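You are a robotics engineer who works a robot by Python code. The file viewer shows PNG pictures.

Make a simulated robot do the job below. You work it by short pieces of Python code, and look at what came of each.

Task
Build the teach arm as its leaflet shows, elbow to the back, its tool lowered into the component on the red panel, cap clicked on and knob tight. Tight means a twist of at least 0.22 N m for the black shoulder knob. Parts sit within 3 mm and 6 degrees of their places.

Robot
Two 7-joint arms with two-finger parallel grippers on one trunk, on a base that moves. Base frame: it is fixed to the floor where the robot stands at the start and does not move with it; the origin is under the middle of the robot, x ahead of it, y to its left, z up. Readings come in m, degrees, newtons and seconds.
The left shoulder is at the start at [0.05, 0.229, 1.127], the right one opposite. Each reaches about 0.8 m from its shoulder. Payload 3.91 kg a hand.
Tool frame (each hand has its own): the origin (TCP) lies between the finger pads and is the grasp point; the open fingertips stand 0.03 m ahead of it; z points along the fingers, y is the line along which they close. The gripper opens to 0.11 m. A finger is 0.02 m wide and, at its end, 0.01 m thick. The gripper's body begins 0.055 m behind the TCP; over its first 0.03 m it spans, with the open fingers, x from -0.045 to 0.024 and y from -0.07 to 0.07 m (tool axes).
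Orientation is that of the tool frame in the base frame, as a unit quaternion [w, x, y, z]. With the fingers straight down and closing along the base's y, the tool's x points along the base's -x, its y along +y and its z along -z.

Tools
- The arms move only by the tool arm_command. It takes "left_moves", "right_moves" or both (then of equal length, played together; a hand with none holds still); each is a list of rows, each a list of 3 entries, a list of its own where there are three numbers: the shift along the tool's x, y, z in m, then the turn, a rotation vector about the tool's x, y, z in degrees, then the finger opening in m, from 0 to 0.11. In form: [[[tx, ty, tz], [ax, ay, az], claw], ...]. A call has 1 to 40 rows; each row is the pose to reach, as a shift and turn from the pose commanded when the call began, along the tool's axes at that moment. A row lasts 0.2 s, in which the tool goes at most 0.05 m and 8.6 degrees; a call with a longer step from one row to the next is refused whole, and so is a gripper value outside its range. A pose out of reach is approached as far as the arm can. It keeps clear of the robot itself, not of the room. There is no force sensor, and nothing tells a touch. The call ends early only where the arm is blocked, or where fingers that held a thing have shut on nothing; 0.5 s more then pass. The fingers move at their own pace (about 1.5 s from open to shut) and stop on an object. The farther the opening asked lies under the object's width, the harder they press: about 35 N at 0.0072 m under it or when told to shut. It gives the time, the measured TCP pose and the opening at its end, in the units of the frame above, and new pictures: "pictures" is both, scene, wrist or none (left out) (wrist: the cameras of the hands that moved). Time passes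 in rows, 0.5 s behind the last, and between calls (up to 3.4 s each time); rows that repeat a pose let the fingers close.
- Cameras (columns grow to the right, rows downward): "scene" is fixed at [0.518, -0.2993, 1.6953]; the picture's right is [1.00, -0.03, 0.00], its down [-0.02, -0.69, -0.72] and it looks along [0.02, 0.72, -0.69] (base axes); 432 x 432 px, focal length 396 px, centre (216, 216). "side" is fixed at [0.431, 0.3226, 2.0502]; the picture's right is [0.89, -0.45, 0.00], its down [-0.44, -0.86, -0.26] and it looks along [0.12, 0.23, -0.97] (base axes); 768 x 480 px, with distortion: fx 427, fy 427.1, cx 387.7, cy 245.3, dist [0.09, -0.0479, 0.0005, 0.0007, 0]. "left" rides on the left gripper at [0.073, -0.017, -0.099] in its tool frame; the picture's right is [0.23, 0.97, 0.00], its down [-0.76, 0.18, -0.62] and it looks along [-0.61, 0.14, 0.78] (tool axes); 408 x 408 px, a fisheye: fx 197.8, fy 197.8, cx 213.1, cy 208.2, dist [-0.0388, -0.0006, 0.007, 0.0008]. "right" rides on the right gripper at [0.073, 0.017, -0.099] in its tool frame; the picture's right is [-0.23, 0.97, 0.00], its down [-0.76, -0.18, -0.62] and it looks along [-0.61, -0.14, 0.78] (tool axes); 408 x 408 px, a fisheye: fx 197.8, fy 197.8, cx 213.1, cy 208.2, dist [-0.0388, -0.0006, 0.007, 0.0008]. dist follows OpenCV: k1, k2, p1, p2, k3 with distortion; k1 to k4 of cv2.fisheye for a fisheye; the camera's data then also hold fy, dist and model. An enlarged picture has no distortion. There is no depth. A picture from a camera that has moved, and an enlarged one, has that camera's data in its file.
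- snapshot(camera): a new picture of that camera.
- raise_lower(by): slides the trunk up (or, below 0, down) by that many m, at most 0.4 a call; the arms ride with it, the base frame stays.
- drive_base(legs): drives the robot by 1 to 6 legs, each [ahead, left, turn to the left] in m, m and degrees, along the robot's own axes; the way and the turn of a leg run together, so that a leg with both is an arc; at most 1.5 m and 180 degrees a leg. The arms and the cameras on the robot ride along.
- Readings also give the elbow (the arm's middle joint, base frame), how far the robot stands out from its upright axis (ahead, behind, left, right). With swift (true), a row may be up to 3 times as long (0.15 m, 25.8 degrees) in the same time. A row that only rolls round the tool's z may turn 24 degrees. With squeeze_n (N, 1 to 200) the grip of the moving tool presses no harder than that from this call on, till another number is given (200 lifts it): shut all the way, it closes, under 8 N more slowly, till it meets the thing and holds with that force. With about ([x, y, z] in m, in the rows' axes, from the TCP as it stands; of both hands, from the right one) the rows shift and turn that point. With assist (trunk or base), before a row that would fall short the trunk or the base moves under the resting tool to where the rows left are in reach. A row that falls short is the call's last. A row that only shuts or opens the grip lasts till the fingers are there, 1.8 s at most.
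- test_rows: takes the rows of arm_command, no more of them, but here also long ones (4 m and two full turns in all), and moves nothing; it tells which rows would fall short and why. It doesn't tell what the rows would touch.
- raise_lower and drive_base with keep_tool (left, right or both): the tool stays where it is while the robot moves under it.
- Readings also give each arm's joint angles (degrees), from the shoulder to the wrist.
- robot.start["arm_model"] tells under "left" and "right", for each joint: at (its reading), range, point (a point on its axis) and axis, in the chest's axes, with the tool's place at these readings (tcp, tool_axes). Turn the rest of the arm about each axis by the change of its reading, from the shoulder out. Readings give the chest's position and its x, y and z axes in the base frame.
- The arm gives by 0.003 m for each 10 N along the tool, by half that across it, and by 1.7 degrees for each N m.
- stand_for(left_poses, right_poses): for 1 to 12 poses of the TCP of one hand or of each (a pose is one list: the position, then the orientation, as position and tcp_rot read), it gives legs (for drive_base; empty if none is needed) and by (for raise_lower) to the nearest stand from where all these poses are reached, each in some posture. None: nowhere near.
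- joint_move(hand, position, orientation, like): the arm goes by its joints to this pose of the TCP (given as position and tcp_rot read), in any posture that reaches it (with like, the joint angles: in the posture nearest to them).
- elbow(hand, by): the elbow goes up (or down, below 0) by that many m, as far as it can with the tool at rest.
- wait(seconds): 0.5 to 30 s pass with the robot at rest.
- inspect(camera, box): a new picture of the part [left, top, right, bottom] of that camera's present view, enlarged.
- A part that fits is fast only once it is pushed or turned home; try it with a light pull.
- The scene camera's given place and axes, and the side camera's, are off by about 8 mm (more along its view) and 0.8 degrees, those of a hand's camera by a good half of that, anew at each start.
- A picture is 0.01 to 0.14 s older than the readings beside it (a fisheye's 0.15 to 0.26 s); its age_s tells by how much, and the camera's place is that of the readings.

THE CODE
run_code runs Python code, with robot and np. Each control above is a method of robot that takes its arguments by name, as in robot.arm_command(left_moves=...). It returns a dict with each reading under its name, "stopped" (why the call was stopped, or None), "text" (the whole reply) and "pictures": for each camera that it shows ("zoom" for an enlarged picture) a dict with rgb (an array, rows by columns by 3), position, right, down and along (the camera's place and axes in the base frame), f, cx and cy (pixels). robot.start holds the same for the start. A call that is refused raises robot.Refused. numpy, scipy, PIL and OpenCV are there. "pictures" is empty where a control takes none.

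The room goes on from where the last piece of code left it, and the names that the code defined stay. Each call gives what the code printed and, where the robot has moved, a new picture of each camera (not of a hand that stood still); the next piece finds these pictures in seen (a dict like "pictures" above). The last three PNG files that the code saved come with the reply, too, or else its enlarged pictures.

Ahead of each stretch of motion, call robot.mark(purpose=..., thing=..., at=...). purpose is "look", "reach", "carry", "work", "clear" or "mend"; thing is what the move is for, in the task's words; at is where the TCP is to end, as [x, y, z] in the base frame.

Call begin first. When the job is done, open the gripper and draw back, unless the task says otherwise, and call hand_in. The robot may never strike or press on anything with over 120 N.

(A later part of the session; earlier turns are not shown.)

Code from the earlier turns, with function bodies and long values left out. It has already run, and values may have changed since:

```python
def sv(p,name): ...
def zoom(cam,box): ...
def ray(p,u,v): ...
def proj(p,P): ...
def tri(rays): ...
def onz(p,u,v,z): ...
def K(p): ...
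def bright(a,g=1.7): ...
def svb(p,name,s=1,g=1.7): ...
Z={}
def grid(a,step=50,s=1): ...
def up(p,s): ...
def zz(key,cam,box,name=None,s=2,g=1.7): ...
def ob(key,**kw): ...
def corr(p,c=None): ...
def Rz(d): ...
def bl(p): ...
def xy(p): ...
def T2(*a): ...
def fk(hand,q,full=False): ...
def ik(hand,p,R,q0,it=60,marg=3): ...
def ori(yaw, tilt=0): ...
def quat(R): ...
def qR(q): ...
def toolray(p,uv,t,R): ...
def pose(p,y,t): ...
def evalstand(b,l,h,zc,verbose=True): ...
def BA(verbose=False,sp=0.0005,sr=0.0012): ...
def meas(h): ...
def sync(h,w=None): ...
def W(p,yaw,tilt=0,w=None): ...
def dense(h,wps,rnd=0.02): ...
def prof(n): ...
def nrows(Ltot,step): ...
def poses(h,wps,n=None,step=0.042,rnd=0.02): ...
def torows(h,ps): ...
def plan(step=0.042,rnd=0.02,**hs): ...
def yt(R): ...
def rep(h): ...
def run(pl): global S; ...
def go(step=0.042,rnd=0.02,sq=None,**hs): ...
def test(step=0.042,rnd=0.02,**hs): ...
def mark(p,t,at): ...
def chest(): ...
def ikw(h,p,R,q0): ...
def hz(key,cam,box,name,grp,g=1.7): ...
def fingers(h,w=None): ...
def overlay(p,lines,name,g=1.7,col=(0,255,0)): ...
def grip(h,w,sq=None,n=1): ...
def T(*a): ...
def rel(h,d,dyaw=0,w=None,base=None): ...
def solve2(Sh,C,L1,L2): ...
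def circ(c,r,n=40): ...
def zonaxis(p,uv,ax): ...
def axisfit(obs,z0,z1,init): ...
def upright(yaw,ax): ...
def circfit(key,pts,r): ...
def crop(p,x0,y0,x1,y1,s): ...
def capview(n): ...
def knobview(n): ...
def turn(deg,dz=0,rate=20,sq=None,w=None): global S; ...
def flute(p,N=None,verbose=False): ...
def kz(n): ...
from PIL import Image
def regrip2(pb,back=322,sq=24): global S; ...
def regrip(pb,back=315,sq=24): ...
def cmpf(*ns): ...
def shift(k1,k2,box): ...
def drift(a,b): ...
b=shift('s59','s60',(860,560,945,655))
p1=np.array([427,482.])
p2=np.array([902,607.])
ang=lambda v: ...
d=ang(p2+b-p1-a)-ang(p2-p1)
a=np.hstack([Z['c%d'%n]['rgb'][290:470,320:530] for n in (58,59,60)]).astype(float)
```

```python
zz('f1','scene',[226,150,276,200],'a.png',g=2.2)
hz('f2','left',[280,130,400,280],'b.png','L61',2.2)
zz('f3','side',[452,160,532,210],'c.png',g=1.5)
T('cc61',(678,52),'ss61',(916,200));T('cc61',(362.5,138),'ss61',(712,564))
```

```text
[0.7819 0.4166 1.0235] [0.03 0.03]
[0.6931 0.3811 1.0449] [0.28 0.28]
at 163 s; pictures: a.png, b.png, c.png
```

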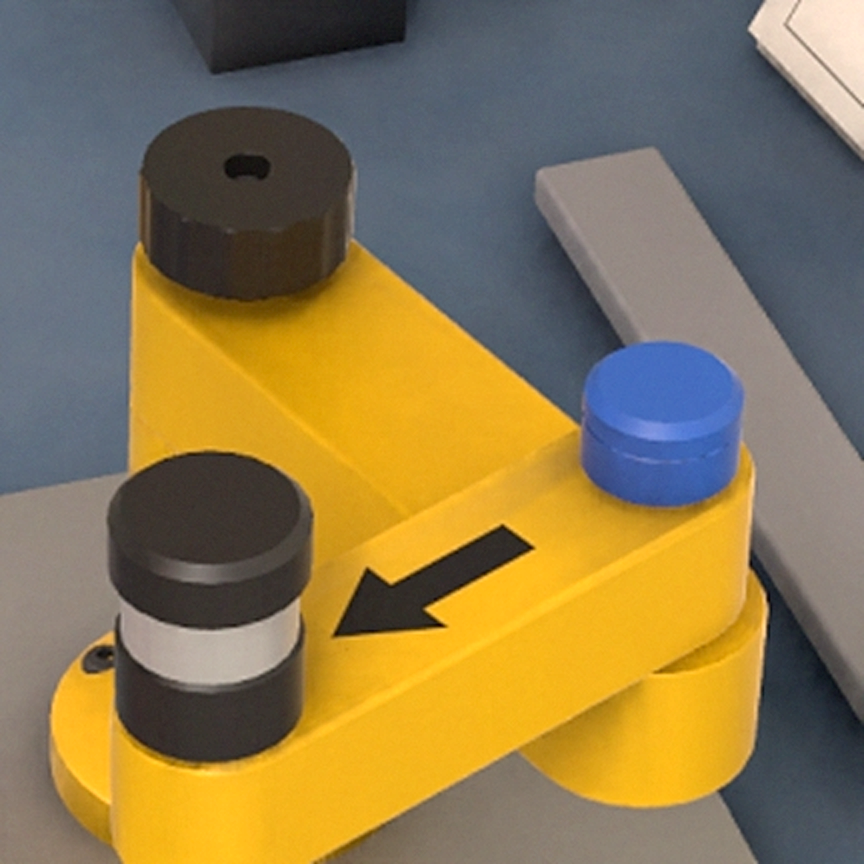

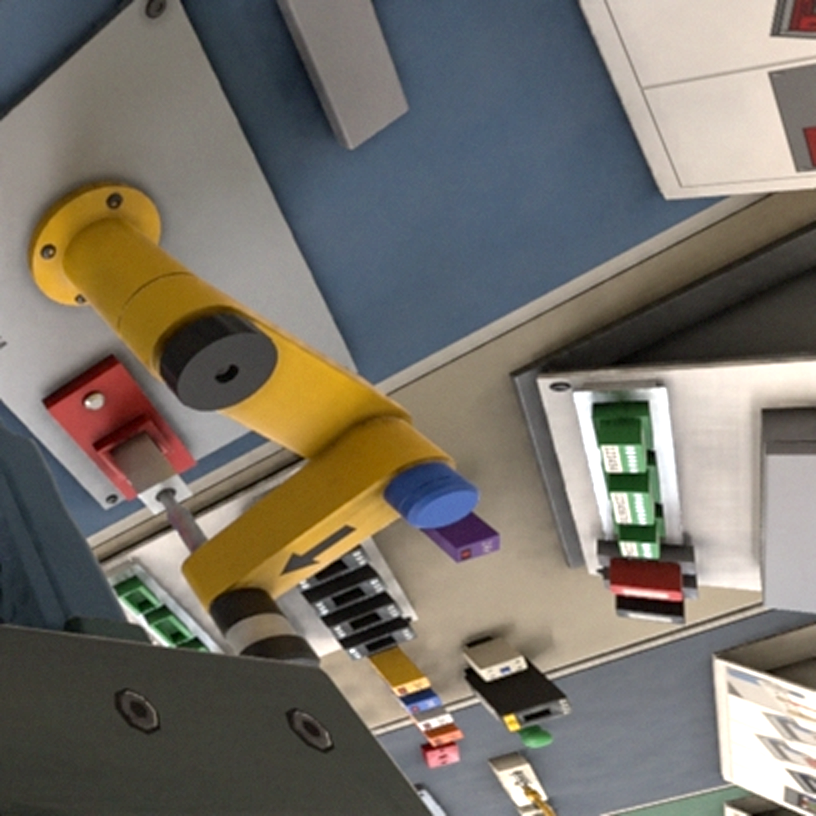

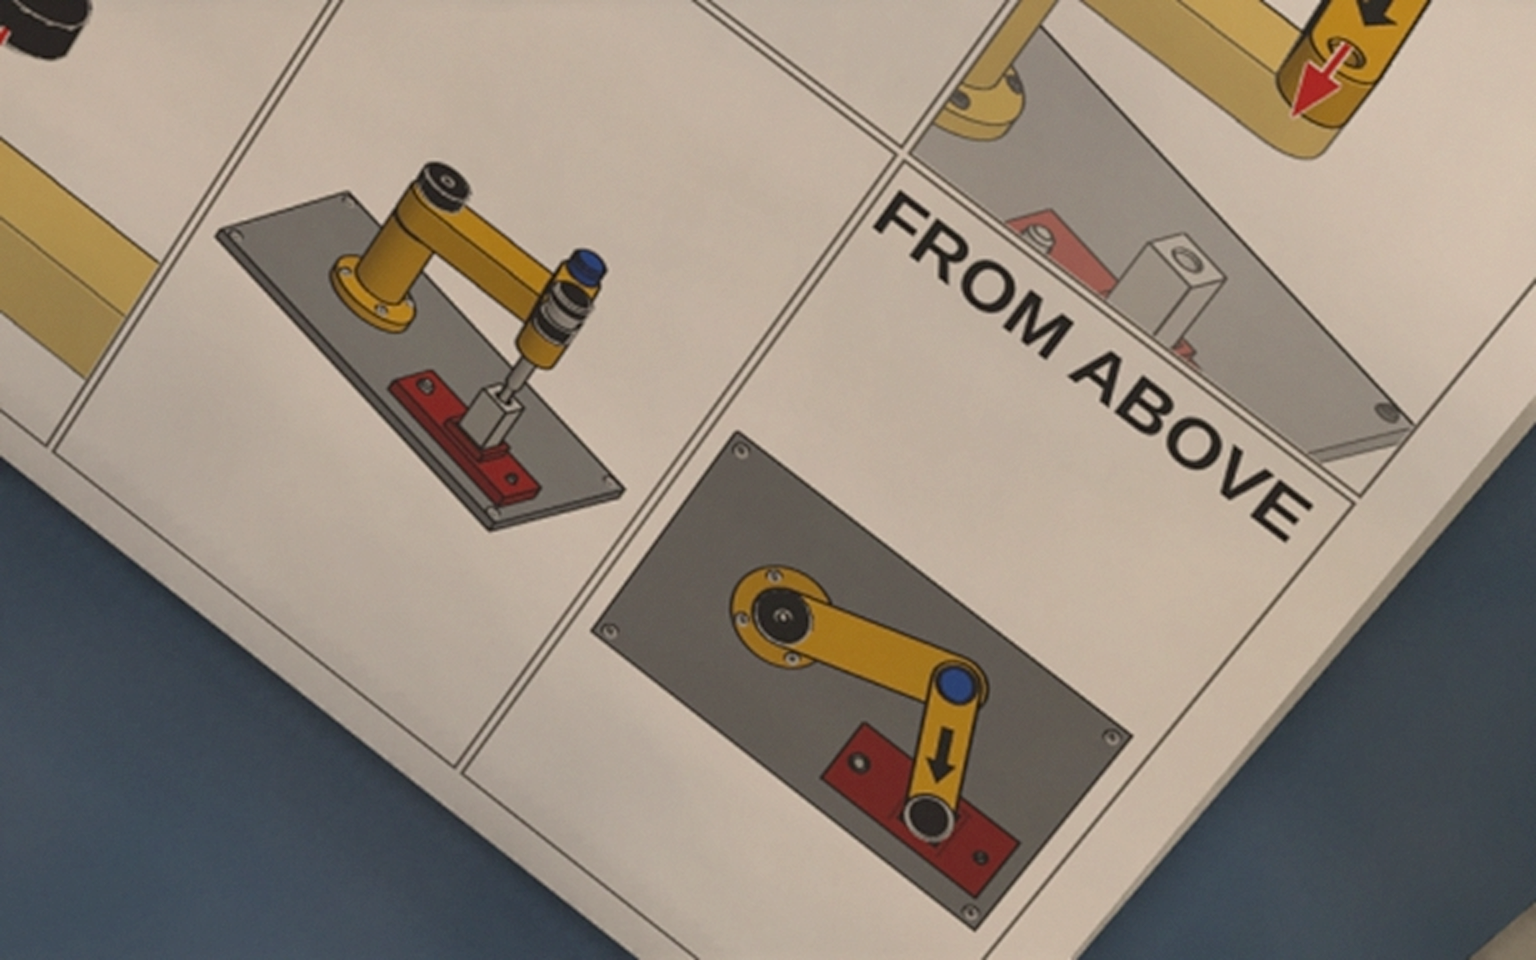

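```python
p0=robot.start['pictures']
s1=robot.snapshot(camera='side')['pictures']['side']['rgb'];c1=robot.snapshot(camera='scene')['pictures']['scene']['rgb']
Image.fromarray(bright(np.vstack([p0['side']['rgb'],s1]),1.5)).resize((1152,1440),Image.BICUBIC).save('a.png')
Image.fromarray(bright(np.hstack([p0['scene']['rgb'],c1]),1.5)).resize((1728,864),Image.BICUBIC).save('b.png')
```

```text
at 163 s; pictures: a.png, b.png
```

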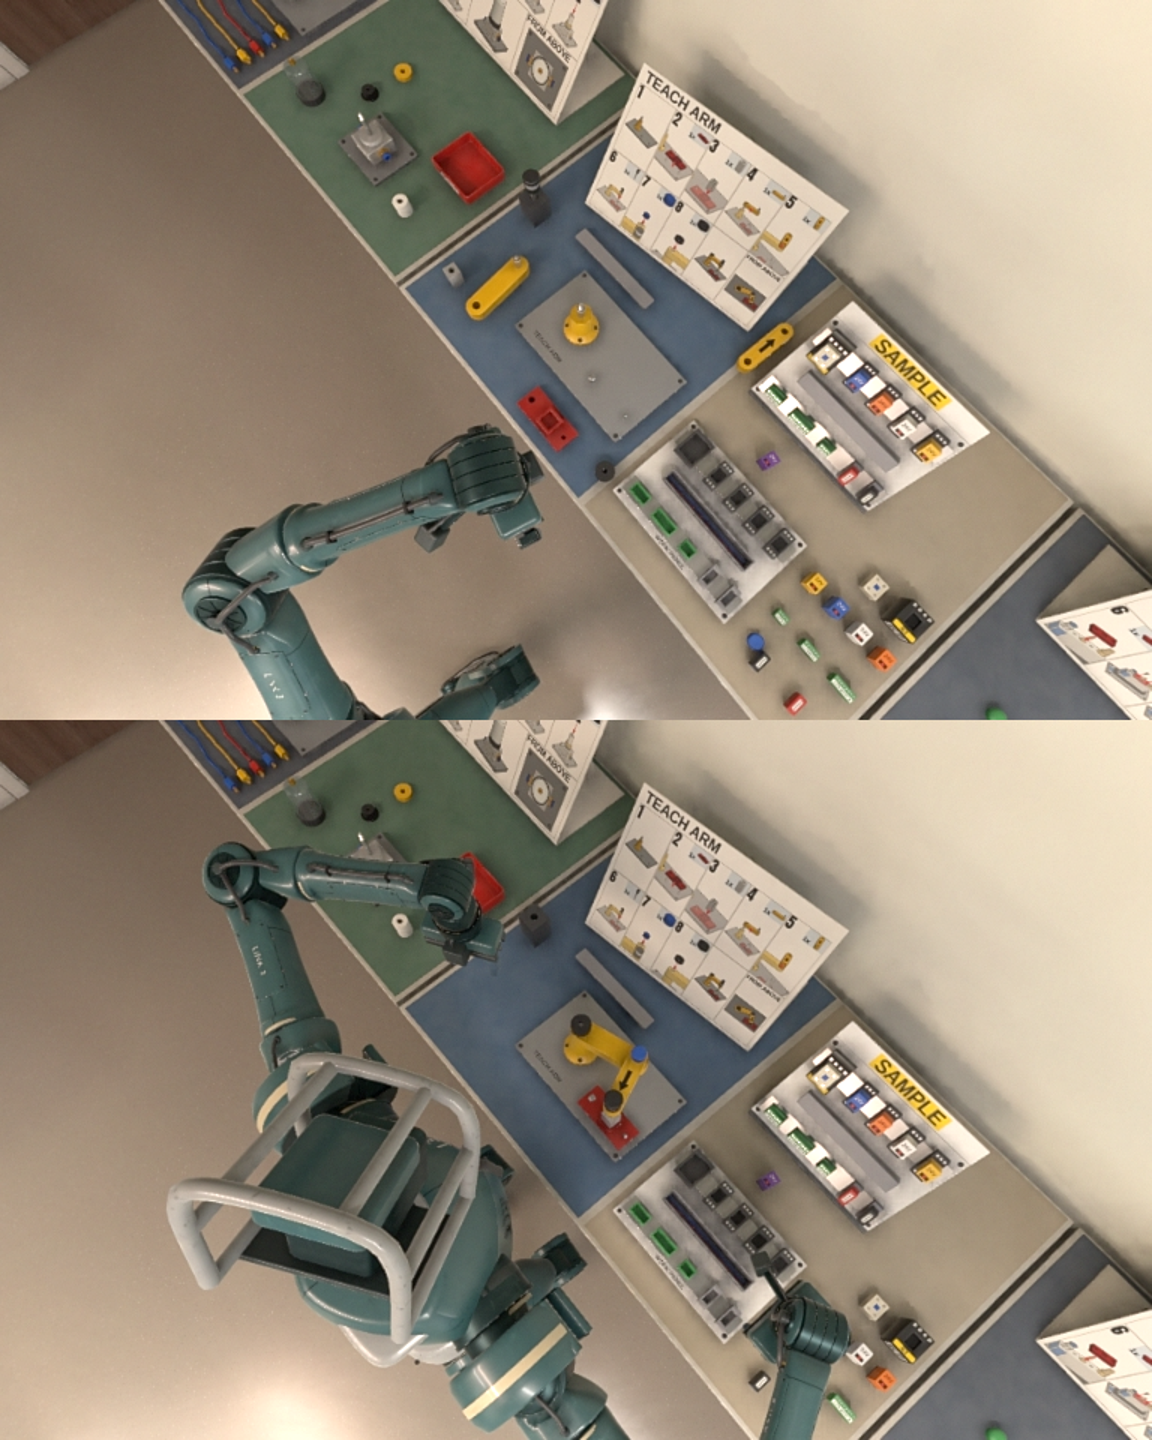

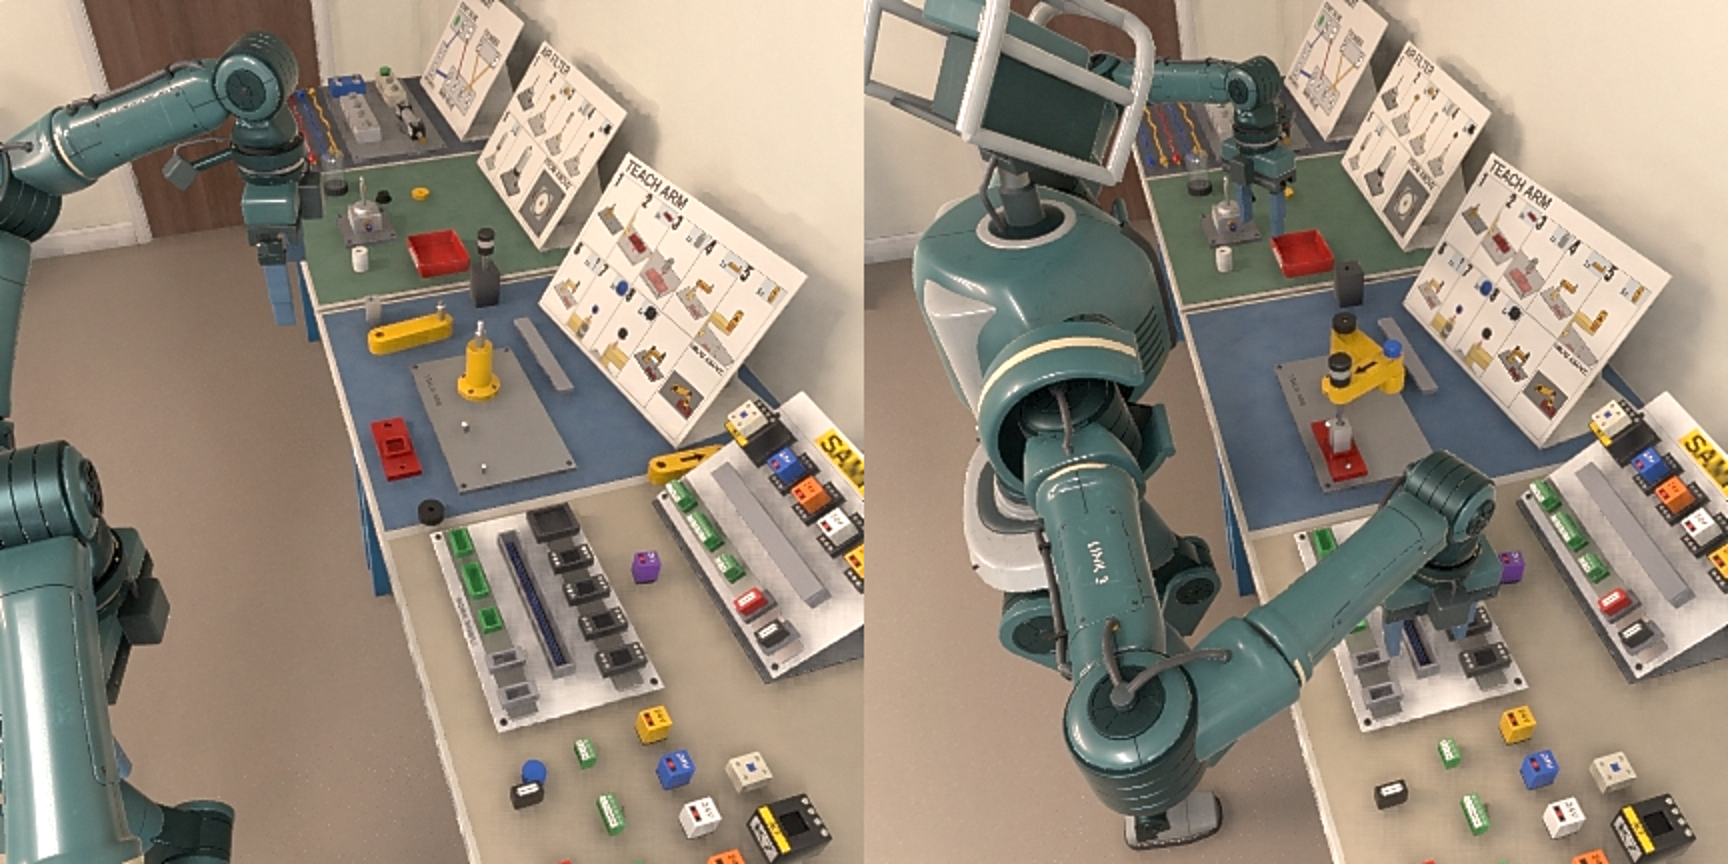

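Request:
hand_in()

```text
Handed in.
```

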